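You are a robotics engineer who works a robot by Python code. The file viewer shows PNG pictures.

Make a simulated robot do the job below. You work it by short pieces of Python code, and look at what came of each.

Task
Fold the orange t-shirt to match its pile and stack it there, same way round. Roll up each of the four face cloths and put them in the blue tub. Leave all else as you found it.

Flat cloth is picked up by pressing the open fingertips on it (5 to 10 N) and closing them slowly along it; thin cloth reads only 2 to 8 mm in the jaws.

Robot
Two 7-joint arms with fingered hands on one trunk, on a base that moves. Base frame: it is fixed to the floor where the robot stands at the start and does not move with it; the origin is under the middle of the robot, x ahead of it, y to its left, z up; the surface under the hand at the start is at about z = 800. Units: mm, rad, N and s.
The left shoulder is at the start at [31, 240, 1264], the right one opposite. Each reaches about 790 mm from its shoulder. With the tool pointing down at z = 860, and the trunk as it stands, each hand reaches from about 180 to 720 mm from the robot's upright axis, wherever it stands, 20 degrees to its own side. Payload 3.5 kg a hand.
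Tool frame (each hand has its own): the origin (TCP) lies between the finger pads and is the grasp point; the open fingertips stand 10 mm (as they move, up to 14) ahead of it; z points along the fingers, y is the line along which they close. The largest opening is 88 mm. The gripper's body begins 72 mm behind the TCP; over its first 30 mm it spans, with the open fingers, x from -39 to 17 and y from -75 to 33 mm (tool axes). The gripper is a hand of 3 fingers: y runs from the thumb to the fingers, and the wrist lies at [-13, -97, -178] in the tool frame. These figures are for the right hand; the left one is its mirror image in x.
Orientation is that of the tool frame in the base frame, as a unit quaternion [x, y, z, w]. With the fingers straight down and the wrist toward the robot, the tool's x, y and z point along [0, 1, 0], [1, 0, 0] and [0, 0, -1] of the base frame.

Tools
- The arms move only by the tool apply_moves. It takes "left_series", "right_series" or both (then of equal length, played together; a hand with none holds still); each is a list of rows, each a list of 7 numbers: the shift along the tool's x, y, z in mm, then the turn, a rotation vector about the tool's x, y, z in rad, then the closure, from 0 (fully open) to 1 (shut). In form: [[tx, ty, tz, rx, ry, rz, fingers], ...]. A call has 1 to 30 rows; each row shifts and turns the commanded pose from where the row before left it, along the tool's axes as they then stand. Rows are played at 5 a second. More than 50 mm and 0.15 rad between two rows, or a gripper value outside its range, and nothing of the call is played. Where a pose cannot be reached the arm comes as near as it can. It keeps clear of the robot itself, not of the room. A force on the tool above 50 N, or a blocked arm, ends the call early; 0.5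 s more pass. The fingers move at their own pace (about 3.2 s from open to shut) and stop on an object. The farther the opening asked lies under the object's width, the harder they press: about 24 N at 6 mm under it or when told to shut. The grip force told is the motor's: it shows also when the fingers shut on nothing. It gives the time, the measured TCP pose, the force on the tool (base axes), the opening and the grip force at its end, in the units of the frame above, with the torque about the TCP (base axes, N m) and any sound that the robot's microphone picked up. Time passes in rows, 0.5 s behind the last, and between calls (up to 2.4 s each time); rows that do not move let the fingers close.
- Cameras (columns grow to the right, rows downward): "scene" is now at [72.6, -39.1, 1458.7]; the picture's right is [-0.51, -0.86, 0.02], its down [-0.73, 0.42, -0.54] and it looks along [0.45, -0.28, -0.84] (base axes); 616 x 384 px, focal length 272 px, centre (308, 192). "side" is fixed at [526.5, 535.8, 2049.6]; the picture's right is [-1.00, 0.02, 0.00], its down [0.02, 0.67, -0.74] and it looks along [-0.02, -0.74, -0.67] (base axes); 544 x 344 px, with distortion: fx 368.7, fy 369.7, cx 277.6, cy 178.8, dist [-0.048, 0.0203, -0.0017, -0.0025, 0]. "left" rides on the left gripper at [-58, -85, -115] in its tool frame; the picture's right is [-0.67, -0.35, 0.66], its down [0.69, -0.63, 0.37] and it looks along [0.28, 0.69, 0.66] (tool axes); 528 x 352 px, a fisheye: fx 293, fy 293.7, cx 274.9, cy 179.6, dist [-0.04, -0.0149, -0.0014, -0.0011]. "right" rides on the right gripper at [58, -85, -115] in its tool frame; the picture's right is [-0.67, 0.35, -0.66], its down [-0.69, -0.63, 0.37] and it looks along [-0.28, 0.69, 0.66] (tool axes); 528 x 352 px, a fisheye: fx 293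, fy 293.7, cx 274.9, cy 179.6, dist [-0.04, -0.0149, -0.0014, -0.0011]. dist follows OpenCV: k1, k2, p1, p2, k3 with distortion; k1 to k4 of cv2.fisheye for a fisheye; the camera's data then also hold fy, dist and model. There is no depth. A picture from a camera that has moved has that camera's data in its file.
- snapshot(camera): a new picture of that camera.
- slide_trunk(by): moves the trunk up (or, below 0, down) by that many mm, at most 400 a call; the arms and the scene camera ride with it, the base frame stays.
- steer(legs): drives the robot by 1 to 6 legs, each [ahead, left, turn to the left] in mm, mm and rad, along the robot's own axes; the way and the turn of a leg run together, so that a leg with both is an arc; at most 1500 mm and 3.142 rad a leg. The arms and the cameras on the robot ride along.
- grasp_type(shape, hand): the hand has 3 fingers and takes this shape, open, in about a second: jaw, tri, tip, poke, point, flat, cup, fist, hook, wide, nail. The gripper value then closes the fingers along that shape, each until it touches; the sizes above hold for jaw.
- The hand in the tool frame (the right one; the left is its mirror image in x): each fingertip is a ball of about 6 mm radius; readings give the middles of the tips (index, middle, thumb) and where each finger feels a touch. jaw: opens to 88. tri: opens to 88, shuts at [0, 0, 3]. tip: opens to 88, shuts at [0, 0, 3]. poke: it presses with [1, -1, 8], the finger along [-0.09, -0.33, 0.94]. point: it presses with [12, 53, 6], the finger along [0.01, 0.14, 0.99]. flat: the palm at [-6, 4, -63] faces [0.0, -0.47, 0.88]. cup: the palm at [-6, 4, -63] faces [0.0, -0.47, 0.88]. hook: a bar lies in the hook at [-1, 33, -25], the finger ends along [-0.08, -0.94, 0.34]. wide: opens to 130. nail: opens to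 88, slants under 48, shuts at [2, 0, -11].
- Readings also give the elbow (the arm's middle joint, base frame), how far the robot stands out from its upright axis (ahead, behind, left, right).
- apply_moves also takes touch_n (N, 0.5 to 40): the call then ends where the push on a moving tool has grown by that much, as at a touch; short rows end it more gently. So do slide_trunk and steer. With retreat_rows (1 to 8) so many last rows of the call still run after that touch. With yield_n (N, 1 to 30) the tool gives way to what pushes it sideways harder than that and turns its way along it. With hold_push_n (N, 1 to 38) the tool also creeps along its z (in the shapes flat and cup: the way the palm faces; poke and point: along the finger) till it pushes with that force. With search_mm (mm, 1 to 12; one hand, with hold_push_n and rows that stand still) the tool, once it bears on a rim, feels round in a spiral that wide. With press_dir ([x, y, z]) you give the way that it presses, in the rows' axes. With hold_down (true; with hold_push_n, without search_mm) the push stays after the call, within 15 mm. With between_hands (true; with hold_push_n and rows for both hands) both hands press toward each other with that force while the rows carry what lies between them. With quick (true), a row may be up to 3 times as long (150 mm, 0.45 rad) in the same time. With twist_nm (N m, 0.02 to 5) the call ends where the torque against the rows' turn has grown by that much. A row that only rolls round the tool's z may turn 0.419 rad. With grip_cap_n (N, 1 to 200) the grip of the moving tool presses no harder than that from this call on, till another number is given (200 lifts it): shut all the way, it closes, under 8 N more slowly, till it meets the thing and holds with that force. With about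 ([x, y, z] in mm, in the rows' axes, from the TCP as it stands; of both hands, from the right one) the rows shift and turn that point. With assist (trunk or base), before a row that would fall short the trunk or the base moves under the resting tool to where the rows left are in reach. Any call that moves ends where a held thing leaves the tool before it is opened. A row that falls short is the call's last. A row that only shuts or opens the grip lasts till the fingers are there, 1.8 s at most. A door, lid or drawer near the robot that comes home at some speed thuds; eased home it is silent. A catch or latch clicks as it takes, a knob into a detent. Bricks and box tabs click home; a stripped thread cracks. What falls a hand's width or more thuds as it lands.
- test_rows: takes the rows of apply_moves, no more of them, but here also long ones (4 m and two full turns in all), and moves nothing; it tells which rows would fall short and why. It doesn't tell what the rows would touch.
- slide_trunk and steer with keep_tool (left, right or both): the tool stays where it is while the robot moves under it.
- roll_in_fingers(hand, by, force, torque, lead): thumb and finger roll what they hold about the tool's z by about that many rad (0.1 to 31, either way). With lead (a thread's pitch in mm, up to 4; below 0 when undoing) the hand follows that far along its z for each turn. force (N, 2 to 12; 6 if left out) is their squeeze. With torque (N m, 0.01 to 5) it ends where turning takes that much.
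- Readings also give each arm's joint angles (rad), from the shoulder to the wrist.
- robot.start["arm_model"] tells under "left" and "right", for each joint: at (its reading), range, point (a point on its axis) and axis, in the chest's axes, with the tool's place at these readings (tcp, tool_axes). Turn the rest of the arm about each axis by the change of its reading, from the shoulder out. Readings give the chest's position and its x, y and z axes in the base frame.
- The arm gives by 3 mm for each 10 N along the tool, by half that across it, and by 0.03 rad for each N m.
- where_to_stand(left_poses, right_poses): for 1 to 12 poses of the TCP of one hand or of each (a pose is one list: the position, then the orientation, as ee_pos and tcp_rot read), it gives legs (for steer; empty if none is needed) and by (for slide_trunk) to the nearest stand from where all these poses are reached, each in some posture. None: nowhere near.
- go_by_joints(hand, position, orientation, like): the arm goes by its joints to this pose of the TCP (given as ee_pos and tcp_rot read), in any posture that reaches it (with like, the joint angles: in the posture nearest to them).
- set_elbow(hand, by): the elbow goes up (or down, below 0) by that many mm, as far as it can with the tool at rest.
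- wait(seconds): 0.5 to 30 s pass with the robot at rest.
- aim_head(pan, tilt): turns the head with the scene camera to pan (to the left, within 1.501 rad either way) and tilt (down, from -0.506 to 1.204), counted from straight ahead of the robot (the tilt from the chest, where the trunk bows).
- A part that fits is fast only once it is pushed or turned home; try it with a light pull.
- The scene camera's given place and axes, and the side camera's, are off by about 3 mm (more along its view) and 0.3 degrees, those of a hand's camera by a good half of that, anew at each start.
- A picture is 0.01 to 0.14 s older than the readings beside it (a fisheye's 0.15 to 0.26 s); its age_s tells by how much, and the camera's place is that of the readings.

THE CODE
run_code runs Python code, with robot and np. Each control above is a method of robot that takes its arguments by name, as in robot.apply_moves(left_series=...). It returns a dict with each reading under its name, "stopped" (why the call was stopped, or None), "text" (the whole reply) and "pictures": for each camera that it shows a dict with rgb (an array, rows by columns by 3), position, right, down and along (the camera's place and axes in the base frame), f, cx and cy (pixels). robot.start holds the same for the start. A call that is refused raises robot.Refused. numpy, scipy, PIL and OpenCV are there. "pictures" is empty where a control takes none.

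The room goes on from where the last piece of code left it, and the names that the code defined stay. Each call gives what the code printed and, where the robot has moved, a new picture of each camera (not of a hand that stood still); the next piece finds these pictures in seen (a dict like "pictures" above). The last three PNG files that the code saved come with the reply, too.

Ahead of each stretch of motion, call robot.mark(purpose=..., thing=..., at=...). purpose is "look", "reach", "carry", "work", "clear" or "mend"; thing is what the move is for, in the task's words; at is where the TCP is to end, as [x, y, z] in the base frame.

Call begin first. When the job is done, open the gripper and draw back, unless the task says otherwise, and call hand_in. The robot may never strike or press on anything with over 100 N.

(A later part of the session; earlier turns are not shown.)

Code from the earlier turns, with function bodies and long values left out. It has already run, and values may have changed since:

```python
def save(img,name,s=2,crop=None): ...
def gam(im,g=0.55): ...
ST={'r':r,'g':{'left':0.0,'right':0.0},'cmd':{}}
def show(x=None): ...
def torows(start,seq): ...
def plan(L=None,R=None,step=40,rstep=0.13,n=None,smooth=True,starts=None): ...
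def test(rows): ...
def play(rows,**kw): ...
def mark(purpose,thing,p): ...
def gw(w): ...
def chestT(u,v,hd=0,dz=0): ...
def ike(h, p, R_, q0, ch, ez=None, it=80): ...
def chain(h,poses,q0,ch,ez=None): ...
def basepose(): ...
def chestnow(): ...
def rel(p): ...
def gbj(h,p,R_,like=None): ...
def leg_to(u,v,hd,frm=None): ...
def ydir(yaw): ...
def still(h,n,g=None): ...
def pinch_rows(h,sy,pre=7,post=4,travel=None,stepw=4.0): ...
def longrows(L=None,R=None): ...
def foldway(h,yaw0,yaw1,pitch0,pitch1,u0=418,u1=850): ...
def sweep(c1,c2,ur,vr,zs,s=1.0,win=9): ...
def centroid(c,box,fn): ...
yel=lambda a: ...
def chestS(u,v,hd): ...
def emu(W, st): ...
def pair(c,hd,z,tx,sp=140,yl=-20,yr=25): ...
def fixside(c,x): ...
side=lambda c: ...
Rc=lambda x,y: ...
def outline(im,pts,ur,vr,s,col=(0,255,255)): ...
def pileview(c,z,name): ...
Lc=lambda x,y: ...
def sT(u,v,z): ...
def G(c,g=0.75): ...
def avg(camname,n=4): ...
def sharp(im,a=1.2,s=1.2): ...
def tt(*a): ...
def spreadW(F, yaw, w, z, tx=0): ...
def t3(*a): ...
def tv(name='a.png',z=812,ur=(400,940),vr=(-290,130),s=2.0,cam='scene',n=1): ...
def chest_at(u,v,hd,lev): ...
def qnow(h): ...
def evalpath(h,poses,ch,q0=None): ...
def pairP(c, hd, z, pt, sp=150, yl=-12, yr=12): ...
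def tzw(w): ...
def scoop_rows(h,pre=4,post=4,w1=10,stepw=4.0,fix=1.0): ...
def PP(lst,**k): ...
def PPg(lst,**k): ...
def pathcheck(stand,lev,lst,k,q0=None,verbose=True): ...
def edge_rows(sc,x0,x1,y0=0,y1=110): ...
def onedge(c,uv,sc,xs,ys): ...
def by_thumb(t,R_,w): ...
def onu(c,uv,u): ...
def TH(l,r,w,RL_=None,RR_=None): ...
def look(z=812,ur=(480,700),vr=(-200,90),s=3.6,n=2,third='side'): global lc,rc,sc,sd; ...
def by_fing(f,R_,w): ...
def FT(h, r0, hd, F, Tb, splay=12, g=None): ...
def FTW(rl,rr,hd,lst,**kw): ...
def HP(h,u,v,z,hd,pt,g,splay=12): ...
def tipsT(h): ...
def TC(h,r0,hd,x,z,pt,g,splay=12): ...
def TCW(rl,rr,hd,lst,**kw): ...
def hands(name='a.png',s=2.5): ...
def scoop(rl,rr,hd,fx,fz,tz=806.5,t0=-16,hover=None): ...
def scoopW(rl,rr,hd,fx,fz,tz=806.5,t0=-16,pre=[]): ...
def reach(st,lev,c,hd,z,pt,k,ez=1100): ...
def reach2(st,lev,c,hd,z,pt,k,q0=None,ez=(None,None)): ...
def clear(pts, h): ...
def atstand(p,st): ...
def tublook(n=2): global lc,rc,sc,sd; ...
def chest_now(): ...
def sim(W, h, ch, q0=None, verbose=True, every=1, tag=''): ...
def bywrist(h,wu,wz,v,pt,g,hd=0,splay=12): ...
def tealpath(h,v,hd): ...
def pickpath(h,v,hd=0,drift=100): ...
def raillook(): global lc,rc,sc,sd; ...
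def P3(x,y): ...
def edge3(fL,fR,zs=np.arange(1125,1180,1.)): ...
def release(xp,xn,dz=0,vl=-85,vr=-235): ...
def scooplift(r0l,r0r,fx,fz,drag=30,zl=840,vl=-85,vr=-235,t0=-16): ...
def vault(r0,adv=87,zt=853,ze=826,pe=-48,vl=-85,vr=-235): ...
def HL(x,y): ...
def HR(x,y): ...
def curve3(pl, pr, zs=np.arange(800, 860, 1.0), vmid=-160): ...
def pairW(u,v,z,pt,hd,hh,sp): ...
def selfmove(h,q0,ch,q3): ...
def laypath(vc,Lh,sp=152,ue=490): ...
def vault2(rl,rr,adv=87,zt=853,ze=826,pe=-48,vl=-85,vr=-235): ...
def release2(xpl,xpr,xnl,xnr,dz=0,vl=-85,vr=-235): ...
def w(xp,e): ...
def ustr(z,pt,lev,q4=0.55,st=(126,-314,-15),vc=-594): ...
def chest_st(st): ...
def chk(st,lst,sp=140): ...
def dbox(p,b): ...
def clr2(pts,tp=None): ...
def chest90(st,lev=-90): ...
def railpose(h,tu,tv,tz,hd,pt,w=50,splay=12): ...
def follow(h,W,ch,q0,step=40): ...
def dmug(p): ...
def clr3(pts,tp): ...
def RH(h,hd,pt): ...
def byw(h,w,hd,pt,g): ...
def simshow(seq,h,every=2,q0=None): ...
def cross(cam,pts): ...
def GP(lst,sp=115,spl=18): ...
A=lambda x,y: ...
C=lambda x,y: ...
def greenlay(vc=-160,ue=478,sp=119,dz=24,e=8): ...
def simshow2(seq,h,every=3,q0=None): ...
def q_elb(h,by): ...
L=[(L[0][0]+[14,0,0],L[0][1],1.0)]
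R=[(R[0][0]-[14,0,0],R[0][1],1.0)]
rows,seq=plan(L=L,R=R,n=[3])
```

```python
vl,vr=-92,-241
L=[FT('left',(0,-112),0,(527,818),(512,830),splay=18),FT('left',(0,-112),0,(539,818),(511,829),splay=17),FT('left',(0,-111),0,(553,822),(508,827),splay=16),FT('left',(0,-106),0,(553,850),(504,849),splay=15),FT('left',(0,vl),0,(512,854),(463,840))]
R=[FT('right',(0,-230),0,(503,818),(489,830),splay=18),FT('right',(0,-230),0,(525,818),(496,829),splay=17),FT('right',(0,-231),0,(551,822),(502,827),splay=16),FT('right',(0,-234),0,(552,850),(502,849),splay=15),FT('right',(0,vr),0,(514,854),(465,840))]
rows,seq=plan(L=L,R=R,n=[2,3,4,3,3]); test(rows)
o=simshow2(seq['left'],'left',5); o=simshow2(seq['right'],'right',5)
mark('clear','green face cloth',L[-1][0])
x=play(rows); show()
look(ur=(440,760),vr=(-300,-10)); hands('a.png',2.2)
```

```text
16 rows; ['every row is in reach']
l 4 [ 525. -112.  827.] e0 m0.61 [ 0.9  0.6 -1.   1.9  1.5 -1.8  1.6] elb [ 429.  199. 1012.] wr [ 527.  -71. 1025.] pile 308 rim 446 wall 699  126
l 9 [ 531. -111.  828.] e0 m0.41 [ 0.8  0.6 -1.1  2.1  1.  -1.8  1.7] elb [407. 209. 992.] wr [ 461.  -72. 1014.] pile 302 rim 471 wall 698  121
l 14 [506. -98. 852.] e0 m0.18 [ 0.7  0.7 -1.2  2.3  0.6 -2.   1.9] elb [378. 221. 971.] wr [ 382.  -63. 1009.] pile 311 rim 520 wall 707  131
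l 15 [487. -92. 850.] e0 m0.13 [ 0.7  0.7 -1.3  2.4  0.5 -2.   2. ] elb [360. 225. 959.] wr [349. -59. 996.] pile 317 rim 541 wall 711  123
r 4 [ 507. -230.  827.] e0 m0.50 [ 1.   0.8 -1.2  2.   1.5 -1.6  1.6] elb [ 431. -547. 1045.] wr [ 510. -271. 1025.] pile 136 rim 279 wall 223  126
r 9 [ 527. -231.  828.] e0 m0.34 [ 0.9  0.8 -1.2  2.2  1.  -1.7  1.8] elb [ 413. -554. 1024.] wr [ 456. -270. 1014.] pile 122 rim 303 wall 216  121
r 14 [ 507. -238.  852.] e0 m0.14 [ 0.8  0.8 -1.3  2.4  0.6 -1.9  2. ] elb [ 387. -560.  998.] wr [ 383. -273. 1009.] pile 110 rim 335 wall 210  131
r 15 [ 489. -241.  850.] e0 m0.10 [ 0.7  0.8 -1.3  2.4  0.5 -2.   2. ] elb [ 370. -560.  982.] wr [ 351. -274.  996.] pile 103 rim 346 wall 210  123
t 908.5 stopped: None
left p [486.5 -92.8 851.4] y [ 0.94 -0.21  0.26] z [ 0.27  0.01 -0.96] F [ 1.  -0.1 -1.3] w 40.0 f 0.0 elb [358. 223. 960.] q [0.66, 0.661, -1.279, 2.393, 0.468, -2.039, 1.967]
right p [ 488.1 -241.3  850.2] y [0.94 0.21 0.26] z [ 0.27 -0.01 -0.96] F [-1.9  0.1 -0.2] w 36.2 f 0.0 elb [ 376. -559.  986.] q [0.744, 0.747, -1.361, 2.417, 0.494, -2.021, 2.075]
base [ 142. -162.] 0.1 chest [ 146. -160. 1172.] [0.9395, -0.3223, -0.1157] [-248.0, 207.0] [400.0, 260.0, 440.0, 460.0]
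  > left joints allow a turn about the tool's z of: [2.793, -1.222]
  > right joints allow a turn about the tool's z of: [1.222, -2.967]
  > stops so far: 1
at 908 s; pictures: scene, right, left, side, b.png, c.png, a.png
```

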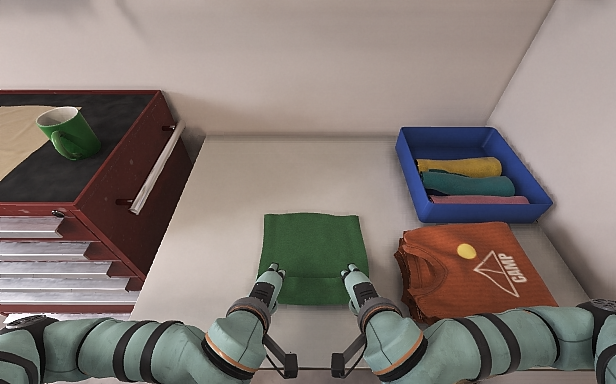

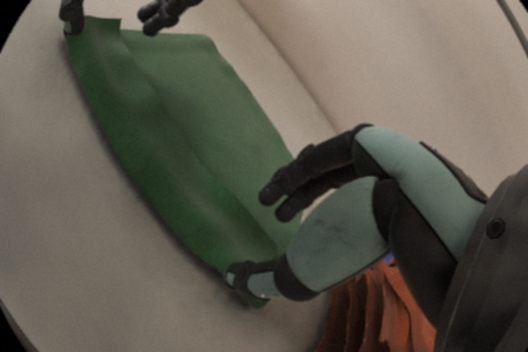

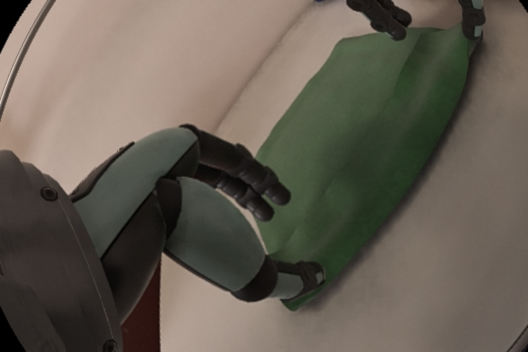

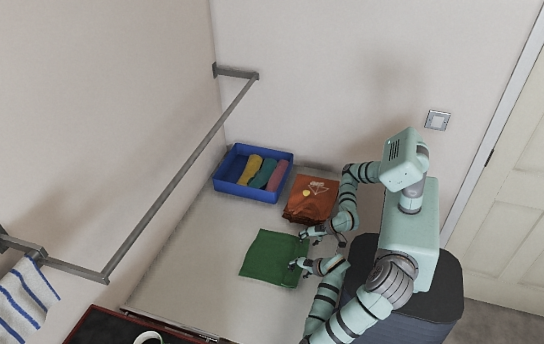

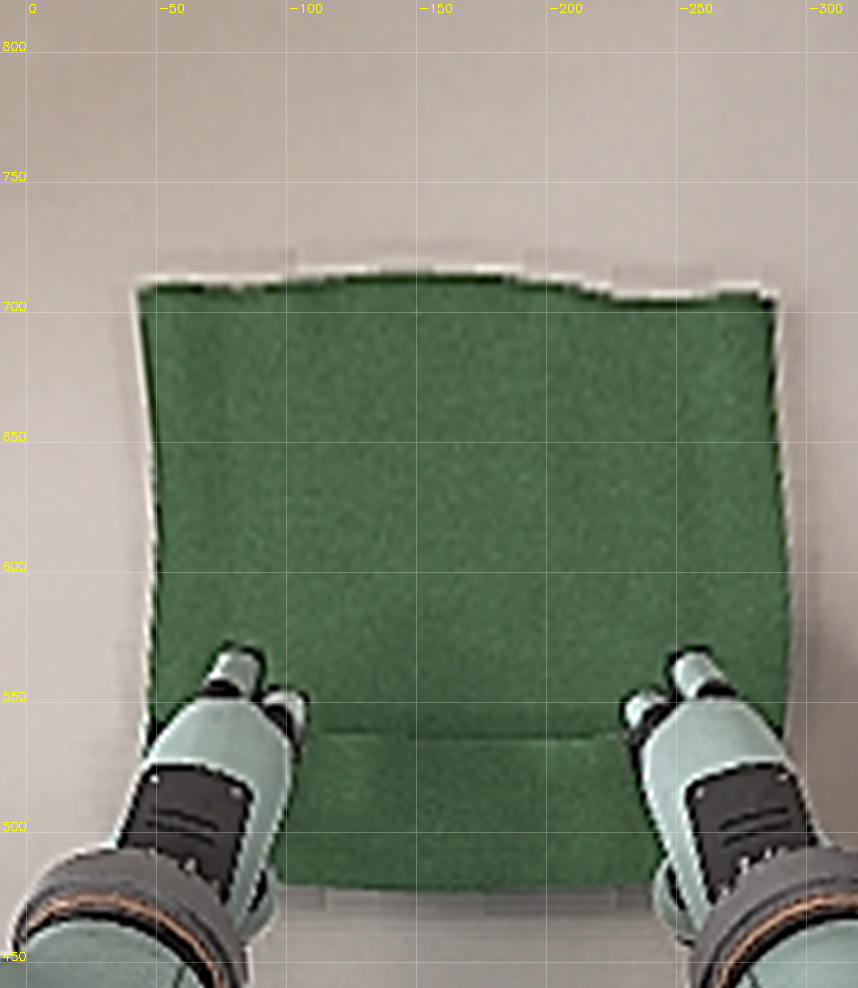

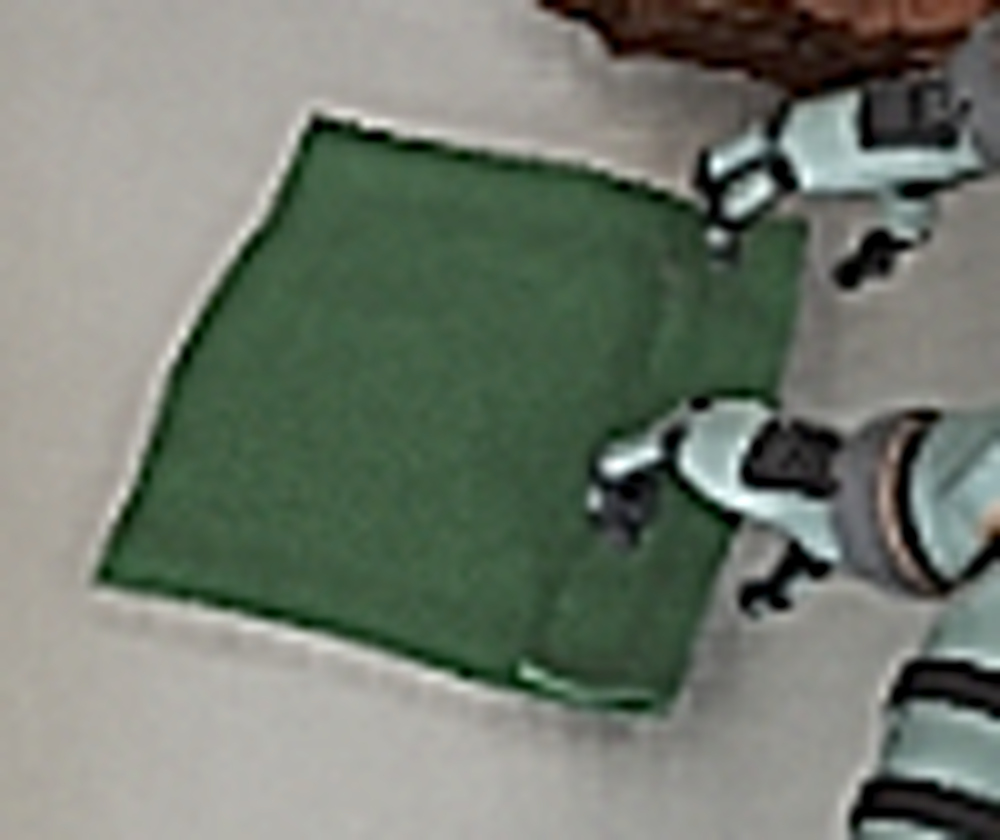

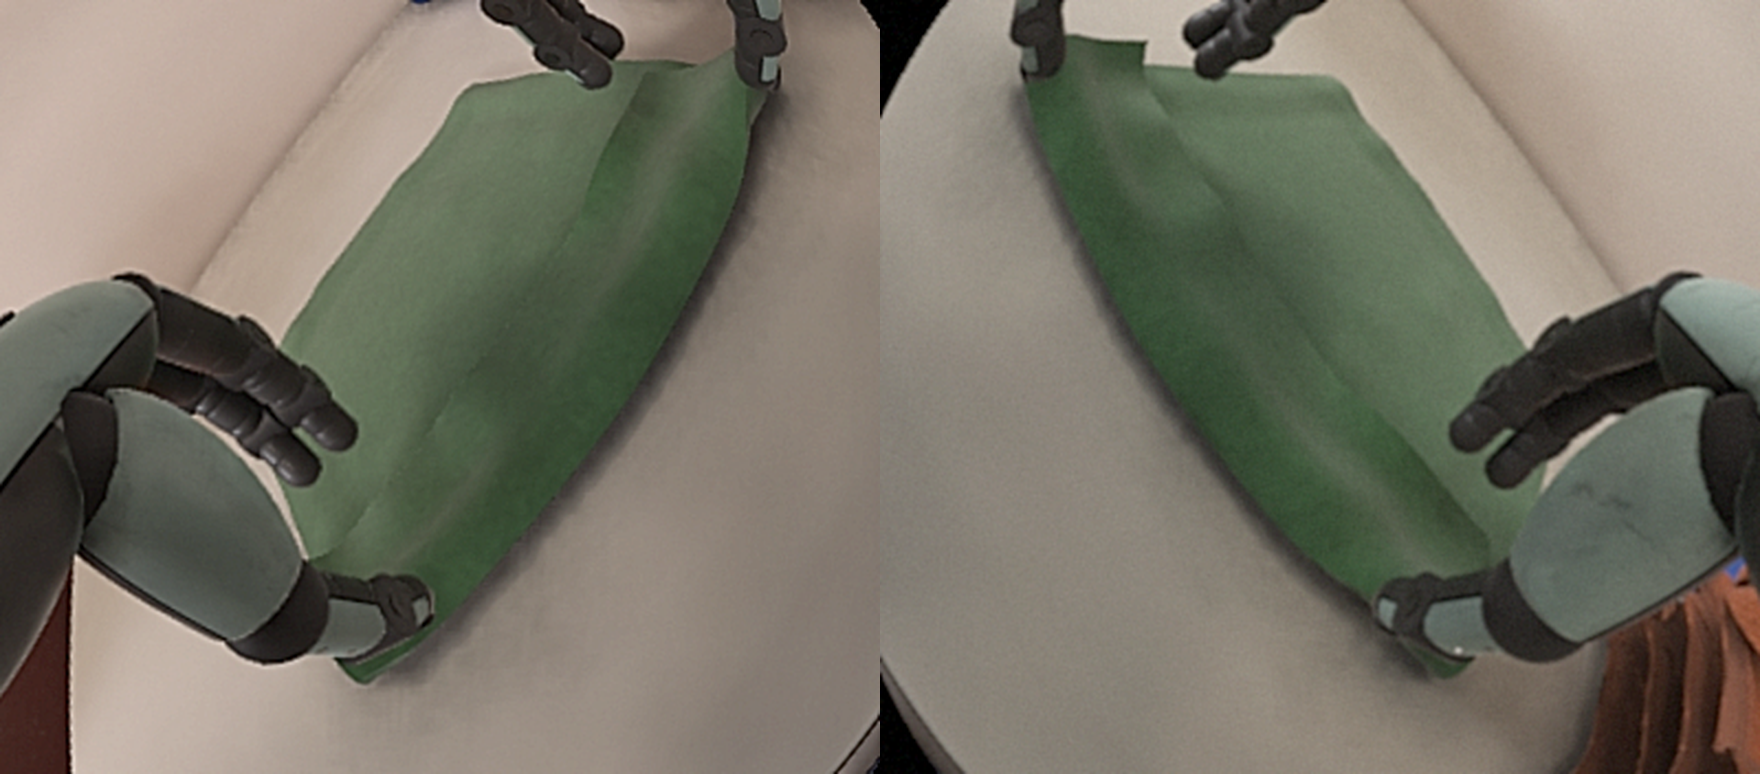

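```python
vl,vr=-92,-238
r=481
rows,L,R=scoop((r,vl),(r,vr),0,24,814)
L2,R2=TCW((r,vl),(r,vr),0,[(8,820,22,1.0),(-14,826,18,1.0),(-19,833,10,1.0)])
r2,_=plan(L=L2,R=R2,n=[2,3,2],starts={'left':L[-1],'right':R[-1]})
for h in rows: rows[h]+=r2[h]
test(rows)
mark('work','green face cloth',L2[-1][0])
x=play(rows); show()
look(ur=(420,760),vr=(-300,-10)); hands('a.png',2.2)
print([l for l in ST['r']['text'].split('\n') if 'fingertips' in l or 'touch' in l])
```

```text
19 rows; ['every row is in reach']
t 912.7 stopped: None
left p [462.1 -92.7 832.9] y [ 0.96 -0.2   0.17] z [ 0.17 -0.   -0.98] F [ 0.4 -0.4 -2.5] w 0.0 f 15.8 elb [340. 223. 946.] q [0.588, 0.648, -1.262, 2.4, 0.51, -2.04, 1.962]
right p [ 461.8 -238.6  832.9] y [0.96 0.21 0.17] z [ 0.18 -0.   -0.98] F [-1.6  2.1  0.1] w 0.0 f 15.8 elb [ 359. -557.  969.] q [0.67, 0.723, -1.34, 2.428, 0.539, -2.03, 2.053]
base [ 142. -162.] 0.1 chest [ 147. -160. 1171.] [0.9395, -0.3223, -0.1163] [-248.0, 207.0] [360.0, 260.0, 440.0, 460.0]
  > left joints allow a turn about the tool's z of: [2.967, -1.222]
  > right joints allow a turn about the tool's z of: [1.222, -2.967]
  > stops so far: 1
['left_fingertips: [[-5.2, 4.9, 4.6], [9.3, 2.1, 2.9], [0.1, -8.6, 4.1]]', 'right_fingertips: [[4.7, -1.4, 2.0], [-10.2, 3.4, 4.1], [-1.6, -4.0, 3.2]]']
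at 913 s; pictures: scene, right, left, side, b.png, c.png, a.png
```

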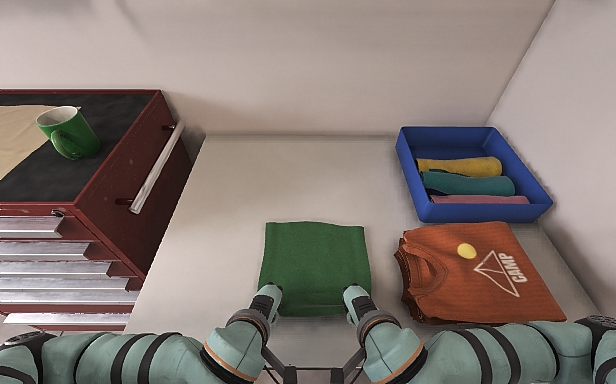

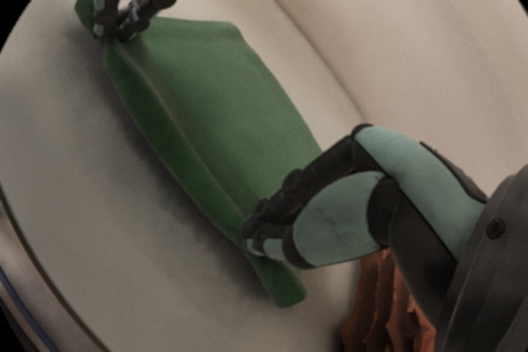

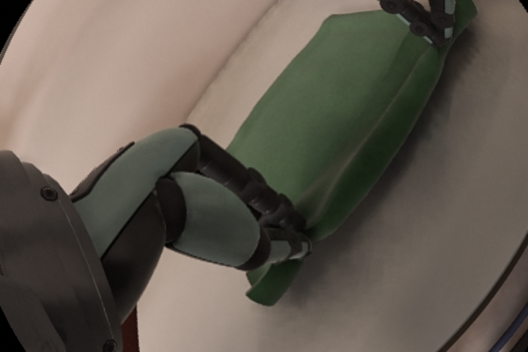

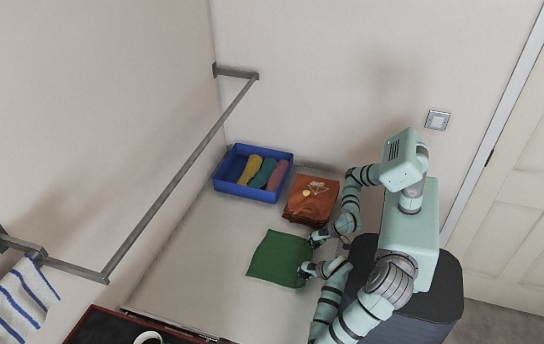

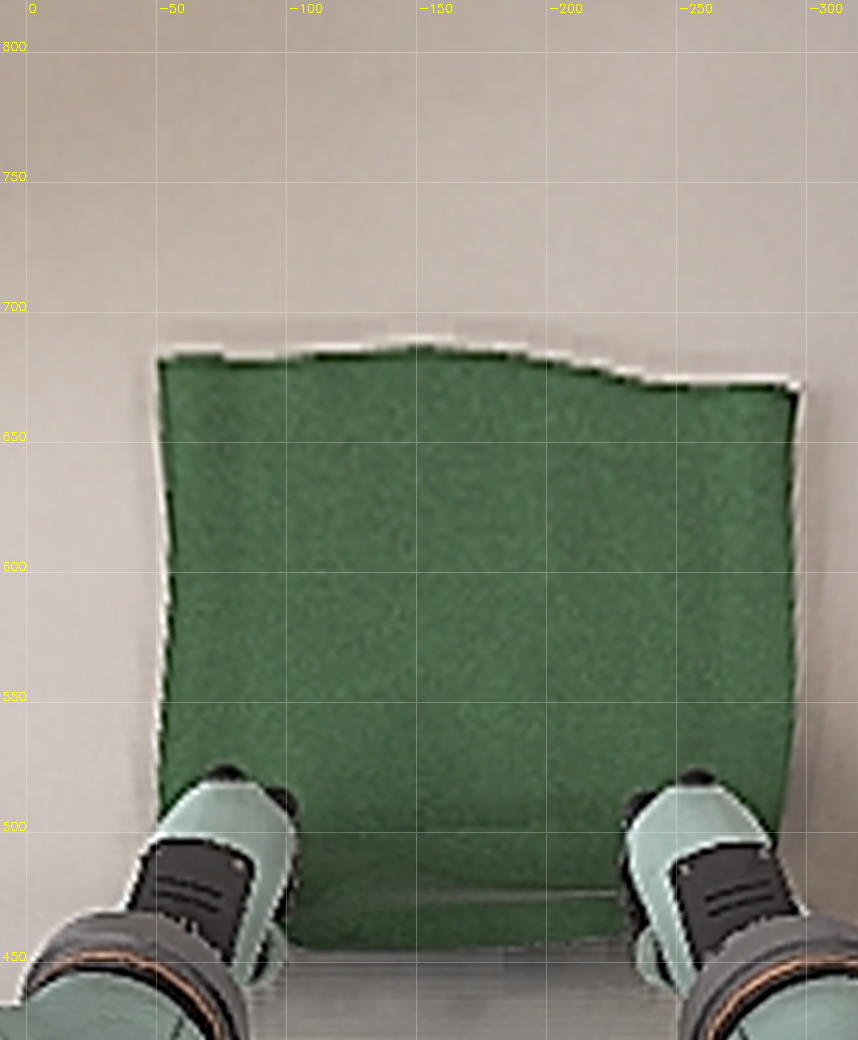

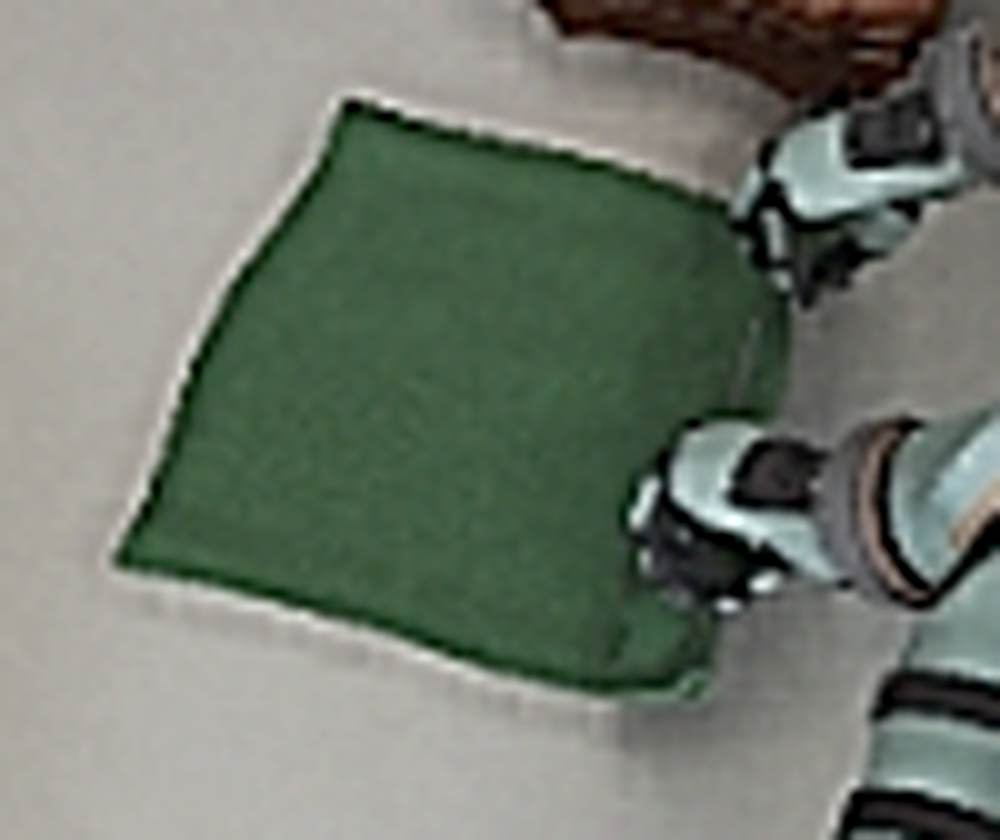

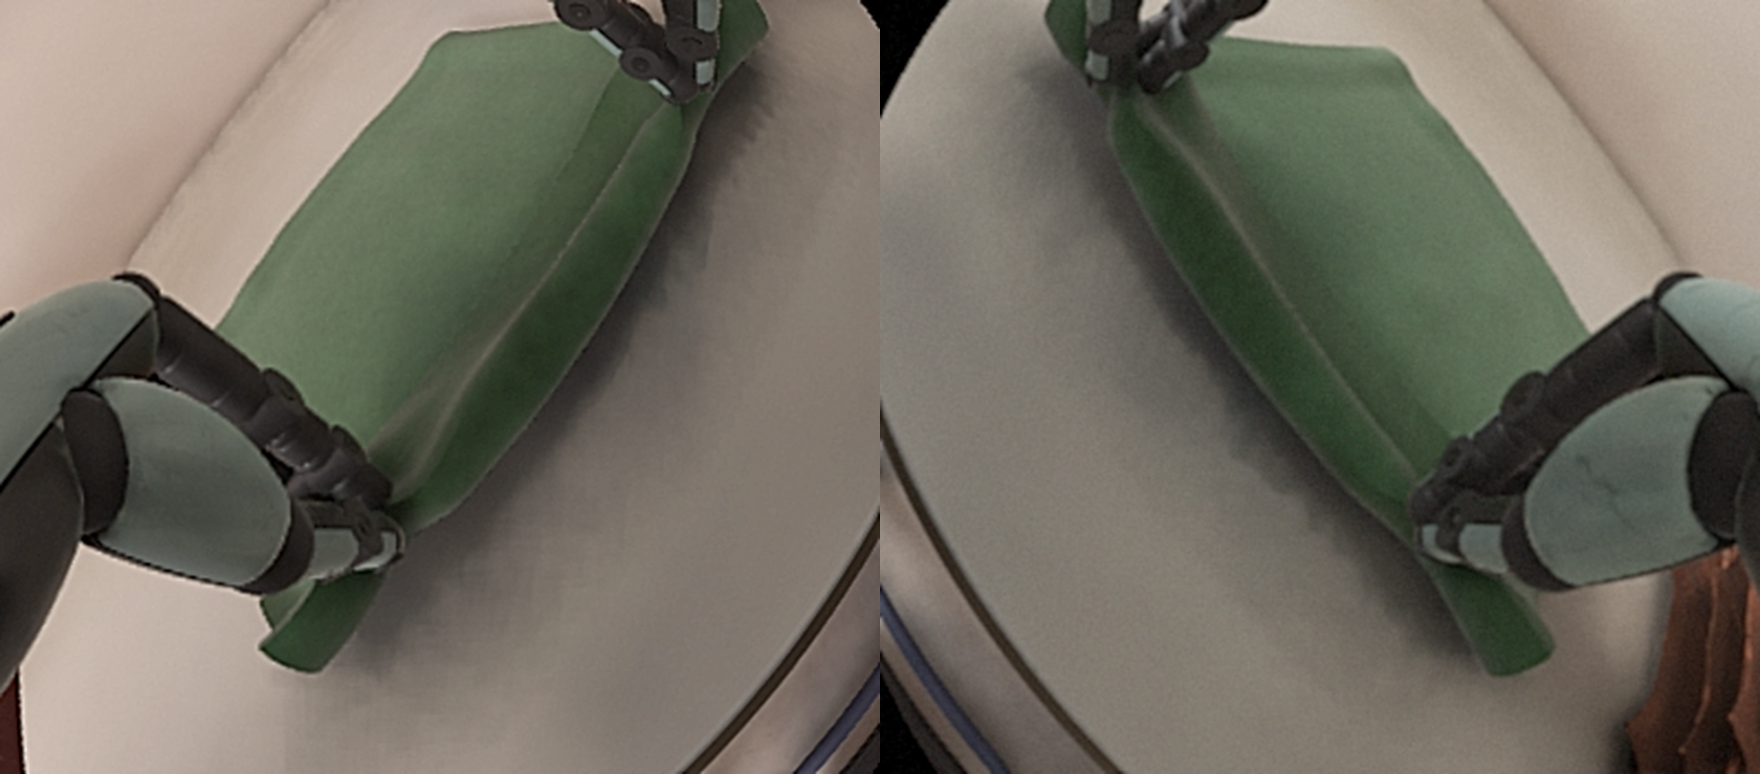

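```python
x0=490
L,R=TCW((0,vl),(0,vr),0,[(x0-21,839,2,1.0),(x0,844,-10,1.0),(x0+23,838,-31,1.0),(x0+39,825,-48,1.0)])
rows,seq=plan(L=L,R=R,n=[2,3,3,3])
test(rows)
mark('work','green face cloth',L[-1][0])
x=play(rows); show()
look(ur=(420,760),vr=(-300,-10)); hands('a.png',2.2)
print([l for l in ST['r']['text'].split('\n') if 'fingertips' in l or 'touch' in l])
```

```text
11 rows; ['every row is in reach']
t 915.3 stopped: None
left p [529.7 -92.1 825.7] y [ 0.65 -0.21 -0.73] z [-0.74 -0.   -0.67] F [-0.5 -1.7 -0.1] w 0.0 f 16.0 elb [ 430.  175. 1003.] q [0.925, 0.539, -0.902, 1.613, 1.881, -2.044, 1.592]
right p [ 530.1 -237.3  825.4] y [ 0.65  0.21 -0.73] z [-0.74  0.   -0.67] F [-3.1  1.  -0.5] w 0.0 f 16.4 elb [ 443. -512. 1031.] q [1.005, 0.639, -1.038, 1.635, 1.909, -1.869, 1.529]
base [ 142. -162.] 0.1 chest [ 149. -160. 1171.] [0.9392, -0.3222, -0.1184] [-248.0, 207.0] [520.0, 260.0, 410.0, 420.0]
  > left joints allow a turn about the tool's z of: [1.745, -1.571]
  > right joints allow a turn about the tool's z of: [1.571, -1.745]
  > stops so far: 1
['left_fingertips: [[-4.3, 4.0, 3.7], [9.3, 2.1, 2.9], [0.1, -8.6, 4.1]]', 'right_fingertips: [[6.4, -1.7, 2.6], [-10.2, 3.4, 4.1], [-1.6, -4.0, 3.2]]']
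at 915 s; pictures: scene, right, left, side, b.png, c.png, a.png
```

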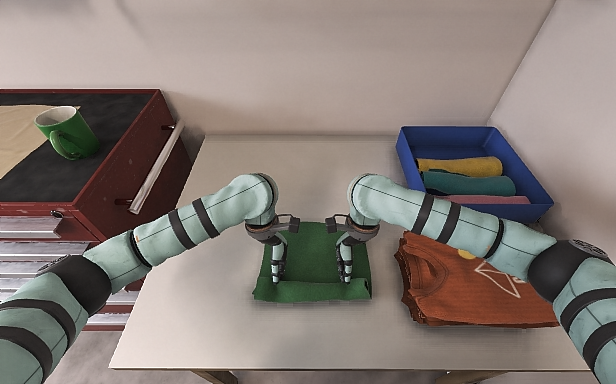

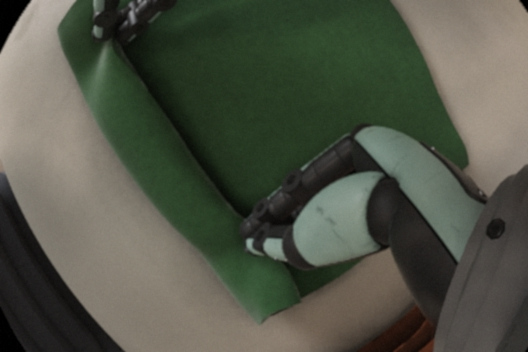

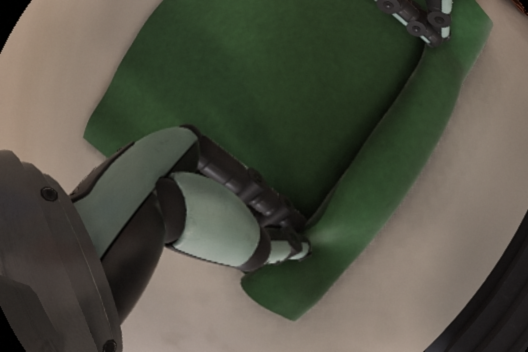

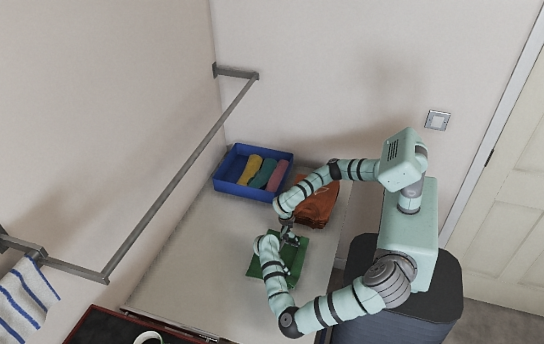

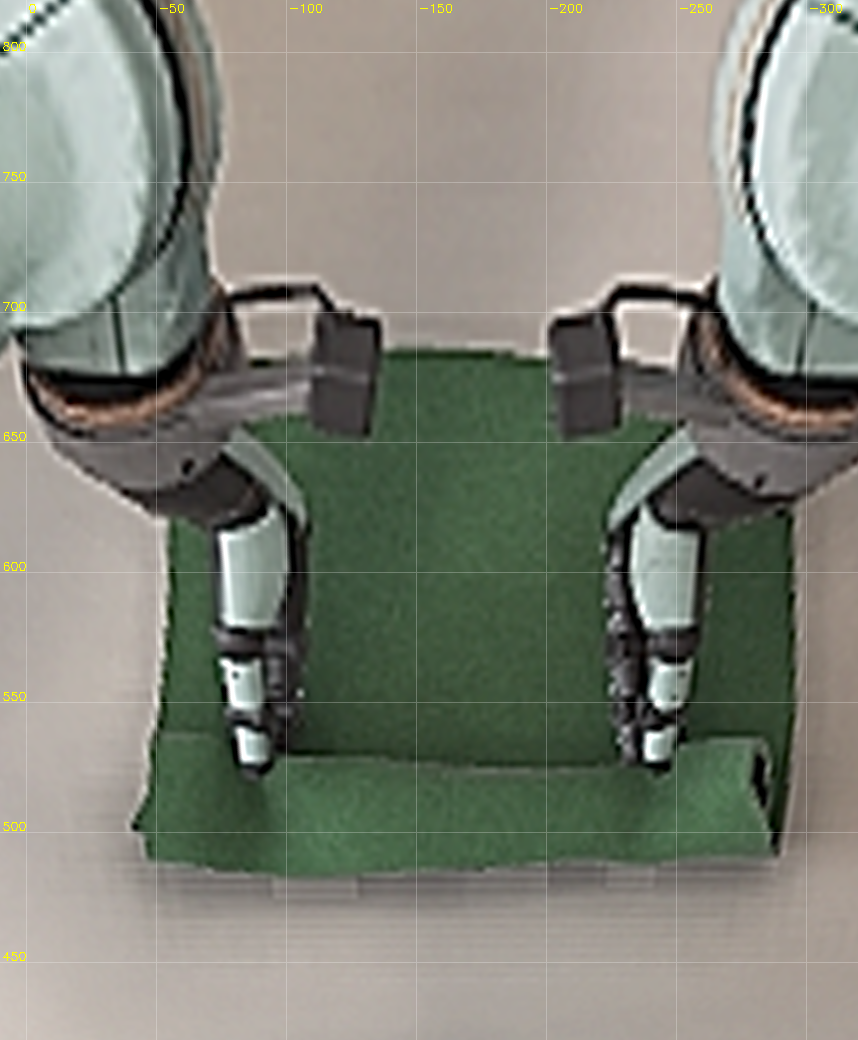

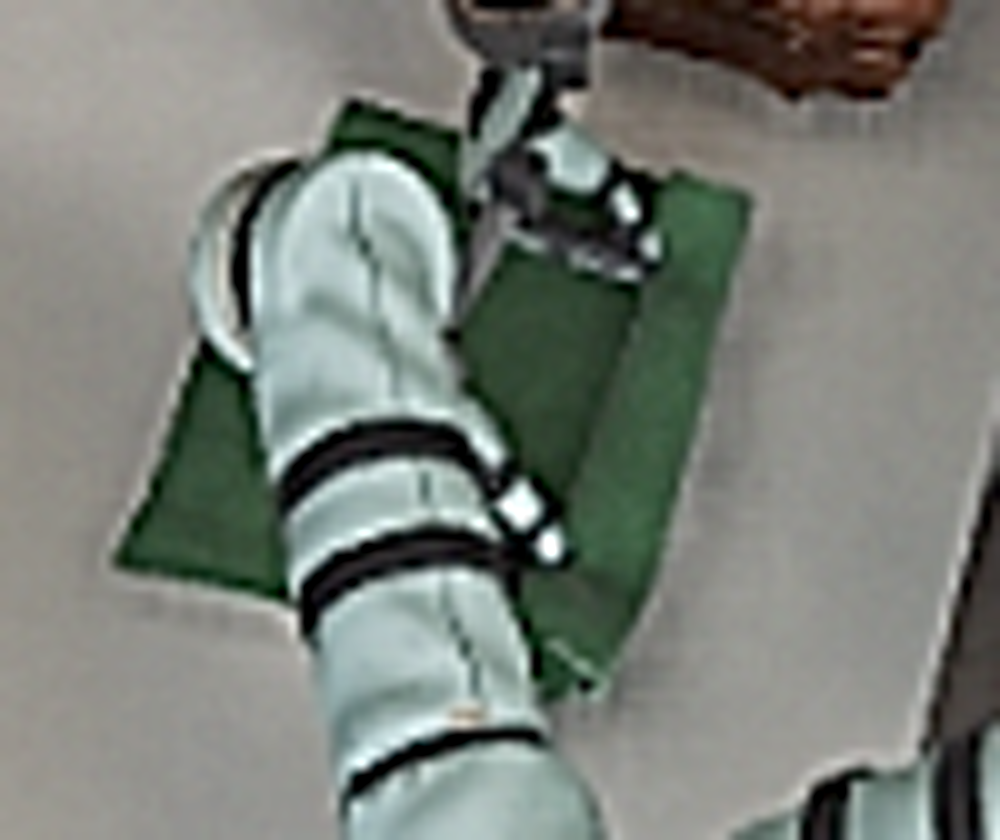

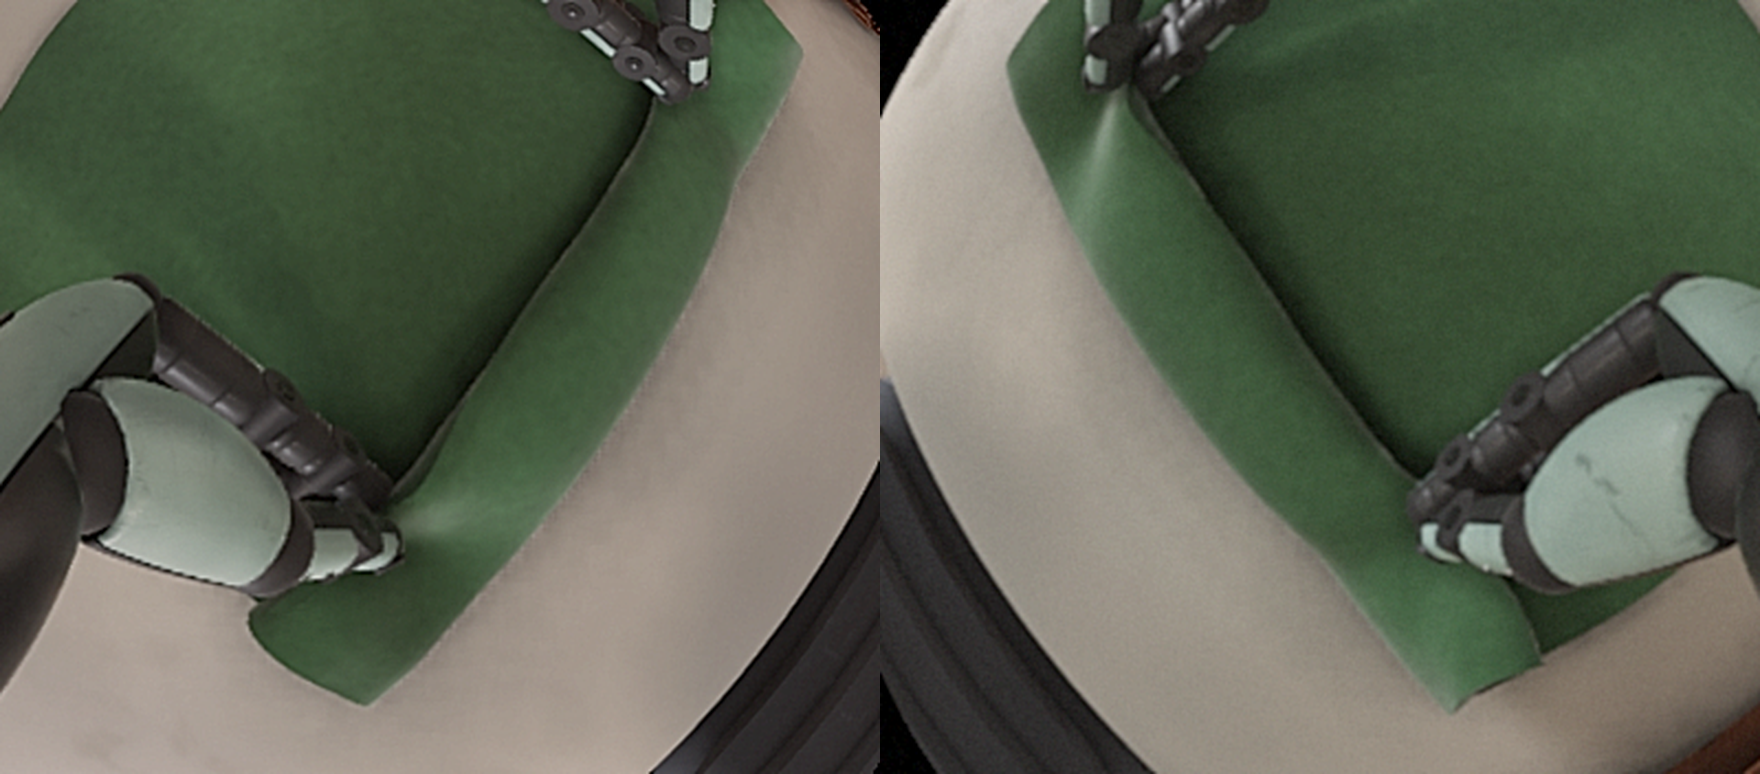

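```python
mark('clear','green face cloth',(493,-165,846))
rows=release(529,486,vl=vl,vr=vr)
x=play(rows); show(x)
look(ur=(420,760),vr=(-320,-20)); hands('a.png',2.2)
```

```text
t 918.2 stopped: None
left p [492.1 -91.4 848.9] y [ 0.94 -0.21  0.29] z [ 0.29  0.   -0.96] F [ 2.5 -1.  -0.2] w 40.6 f 0.1 elb [332. 223. 941.] q [0.555, 0.635, -1.196, 2.377, 0.36, -1.96, 1.829]
right p [ 492.  -238.7  848.8] y [0.93 0.21 0.29] z [ 0.3   0.   -0.96] F [-2.3  0.6  1.1] w 40.9 f 0.0 elb [ 356. -557.  967.] q [0.651, 0.719, -1.288, 2.403, 0.405, -1.974, 1.967]
base [ 142. -162.] 0.1 chest [ 147. -160. 1171.] [0.9394, -0.3223, -0.1167] [-248.0, 207.0] [400.0, 260.0, 450.0, 460.0]
  > left joints allow a turn about the tool's z of: [2.094, -1.222]
  > right joints allow a turn about the tool's z of: [1.222, -2.967]
  > stops so far: 1
at 918 s; pictures: scene, right, left, side, b.png, c.png, a.png
```

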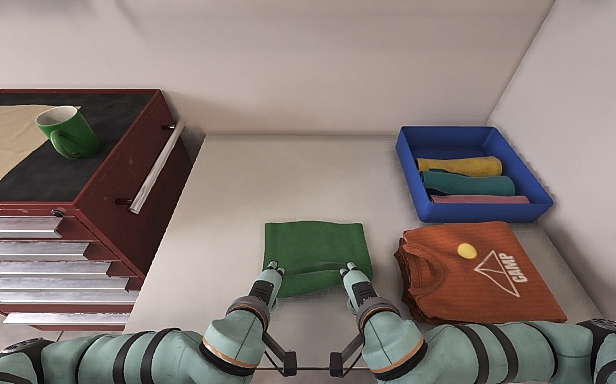

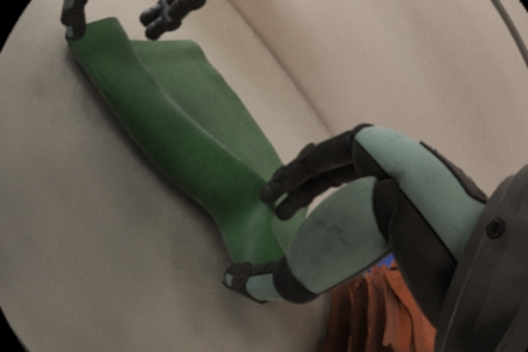

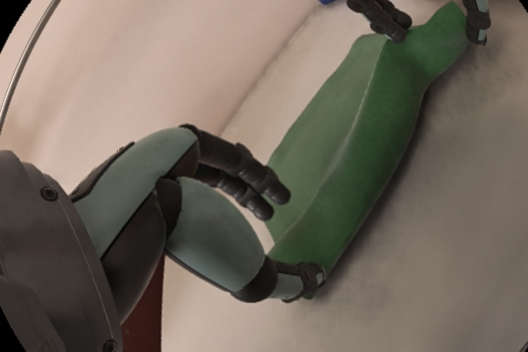

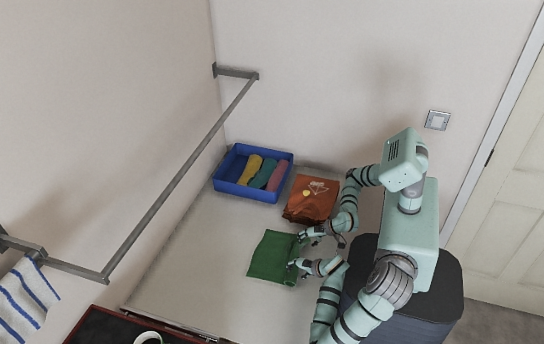

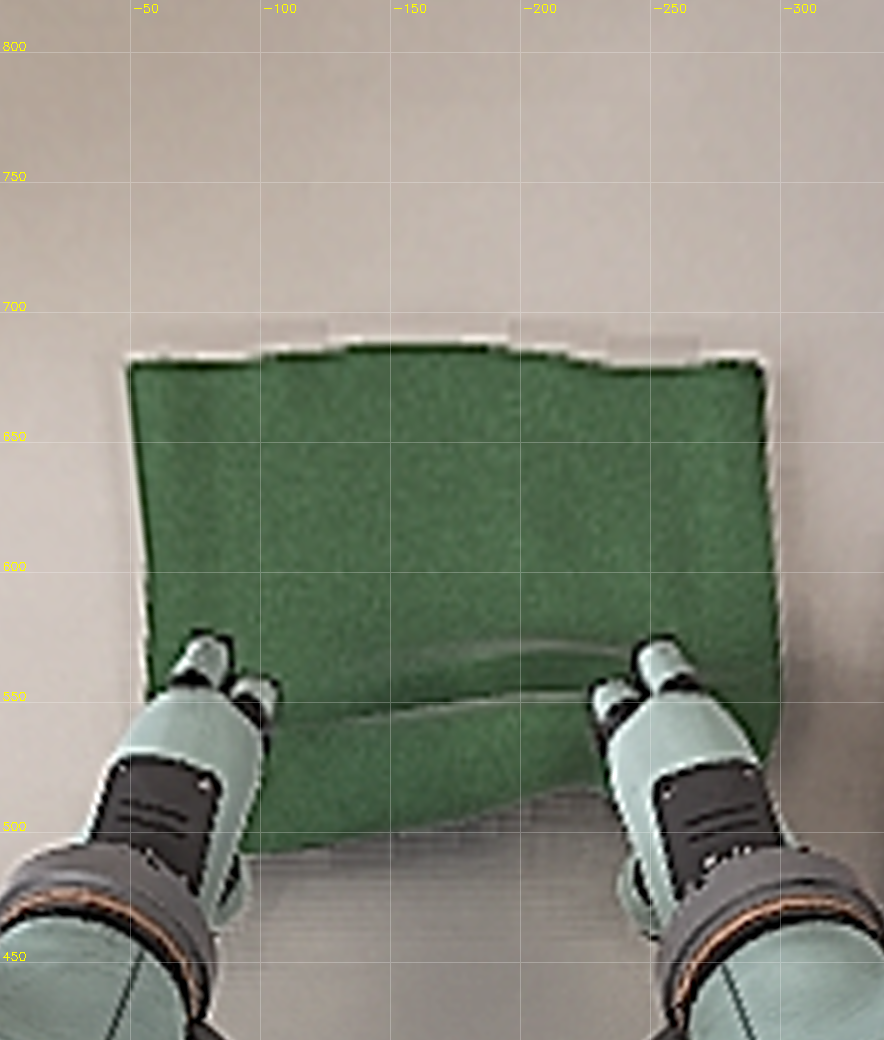

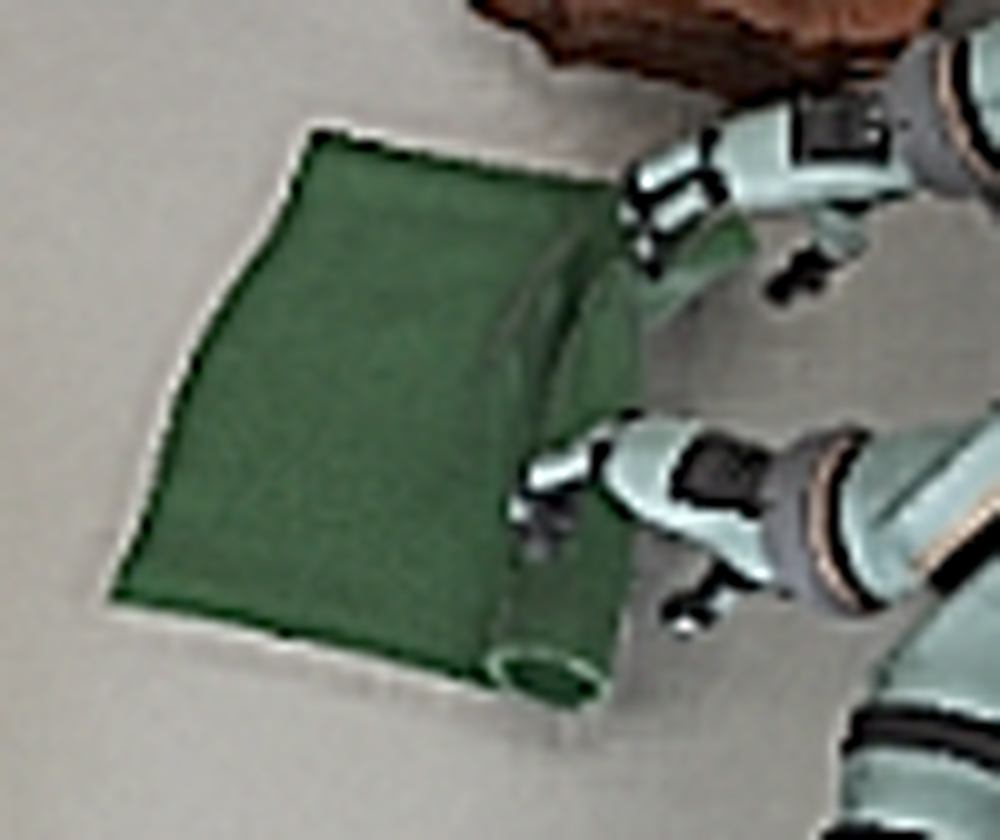

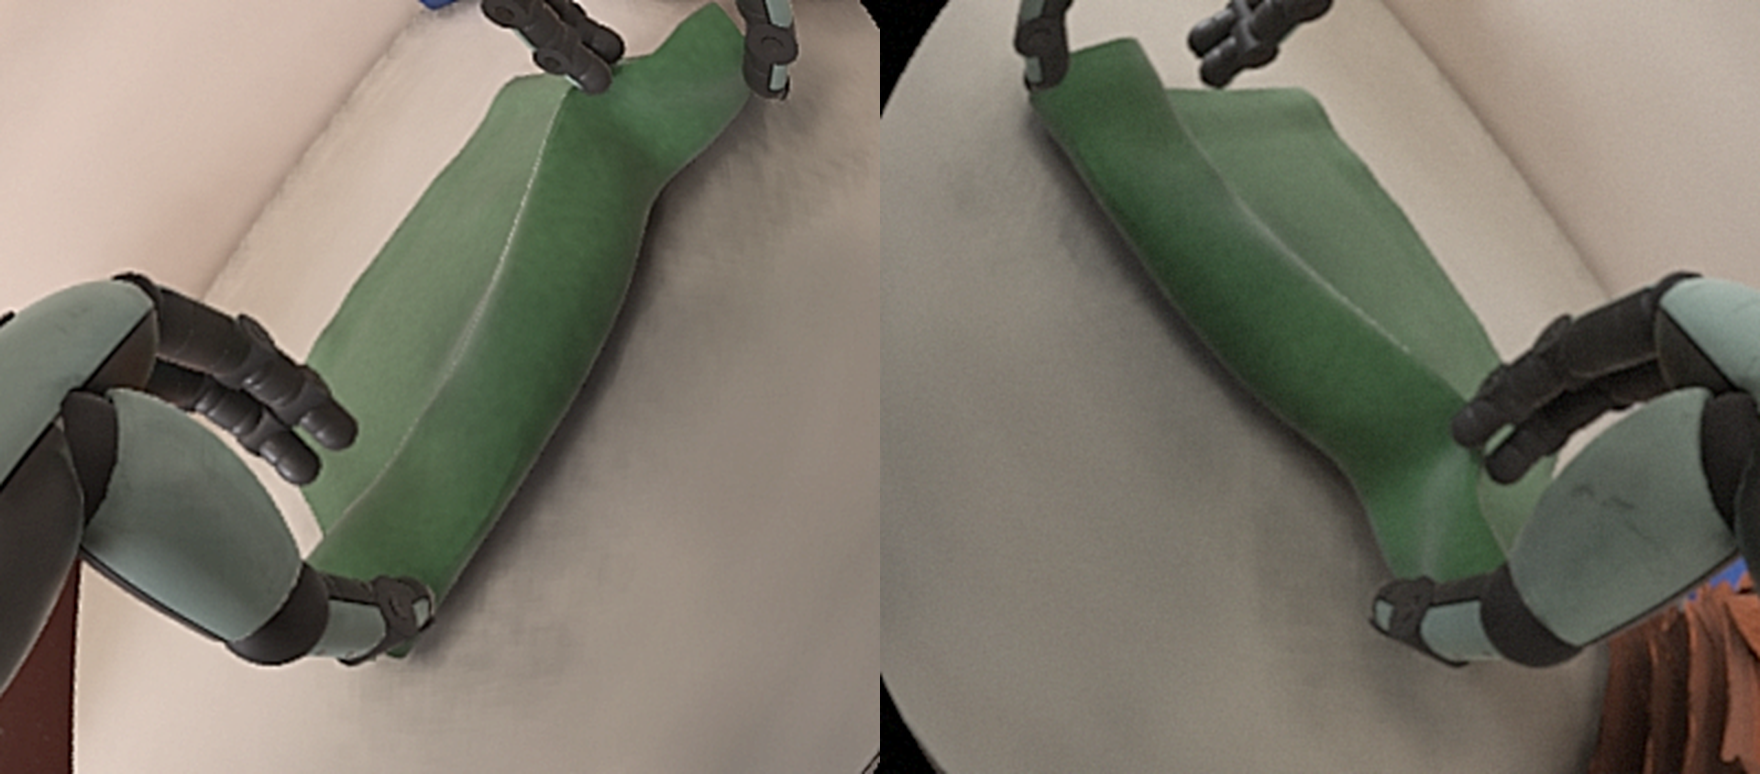

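```python
x=ST['r']
print([l for l in x['text'].split('\n') if 'fingertips' in l])
rc=avg('right',4); lc=avg('left',4)
save(gam(sharp(rc['rgb']),0.7),'a.png',6,(180,120,360,310))
save(gam(sharp(lc['rgb']),0.7),'b.png',7,(310,0,500,130))
```

```text
['left_fingertips: [[-5.0, 25.8, 2.7], [9.3, 26.4, 3.6], [-0.1, -27.5, 2.3]]', 'right_fingertips: [[5.4, 28.5, 3.9], [-9.1, 25.2, 3.0], [-0.1, -27.5, 1.8]]']
at 918 s; pictures: a.png, b.png
```

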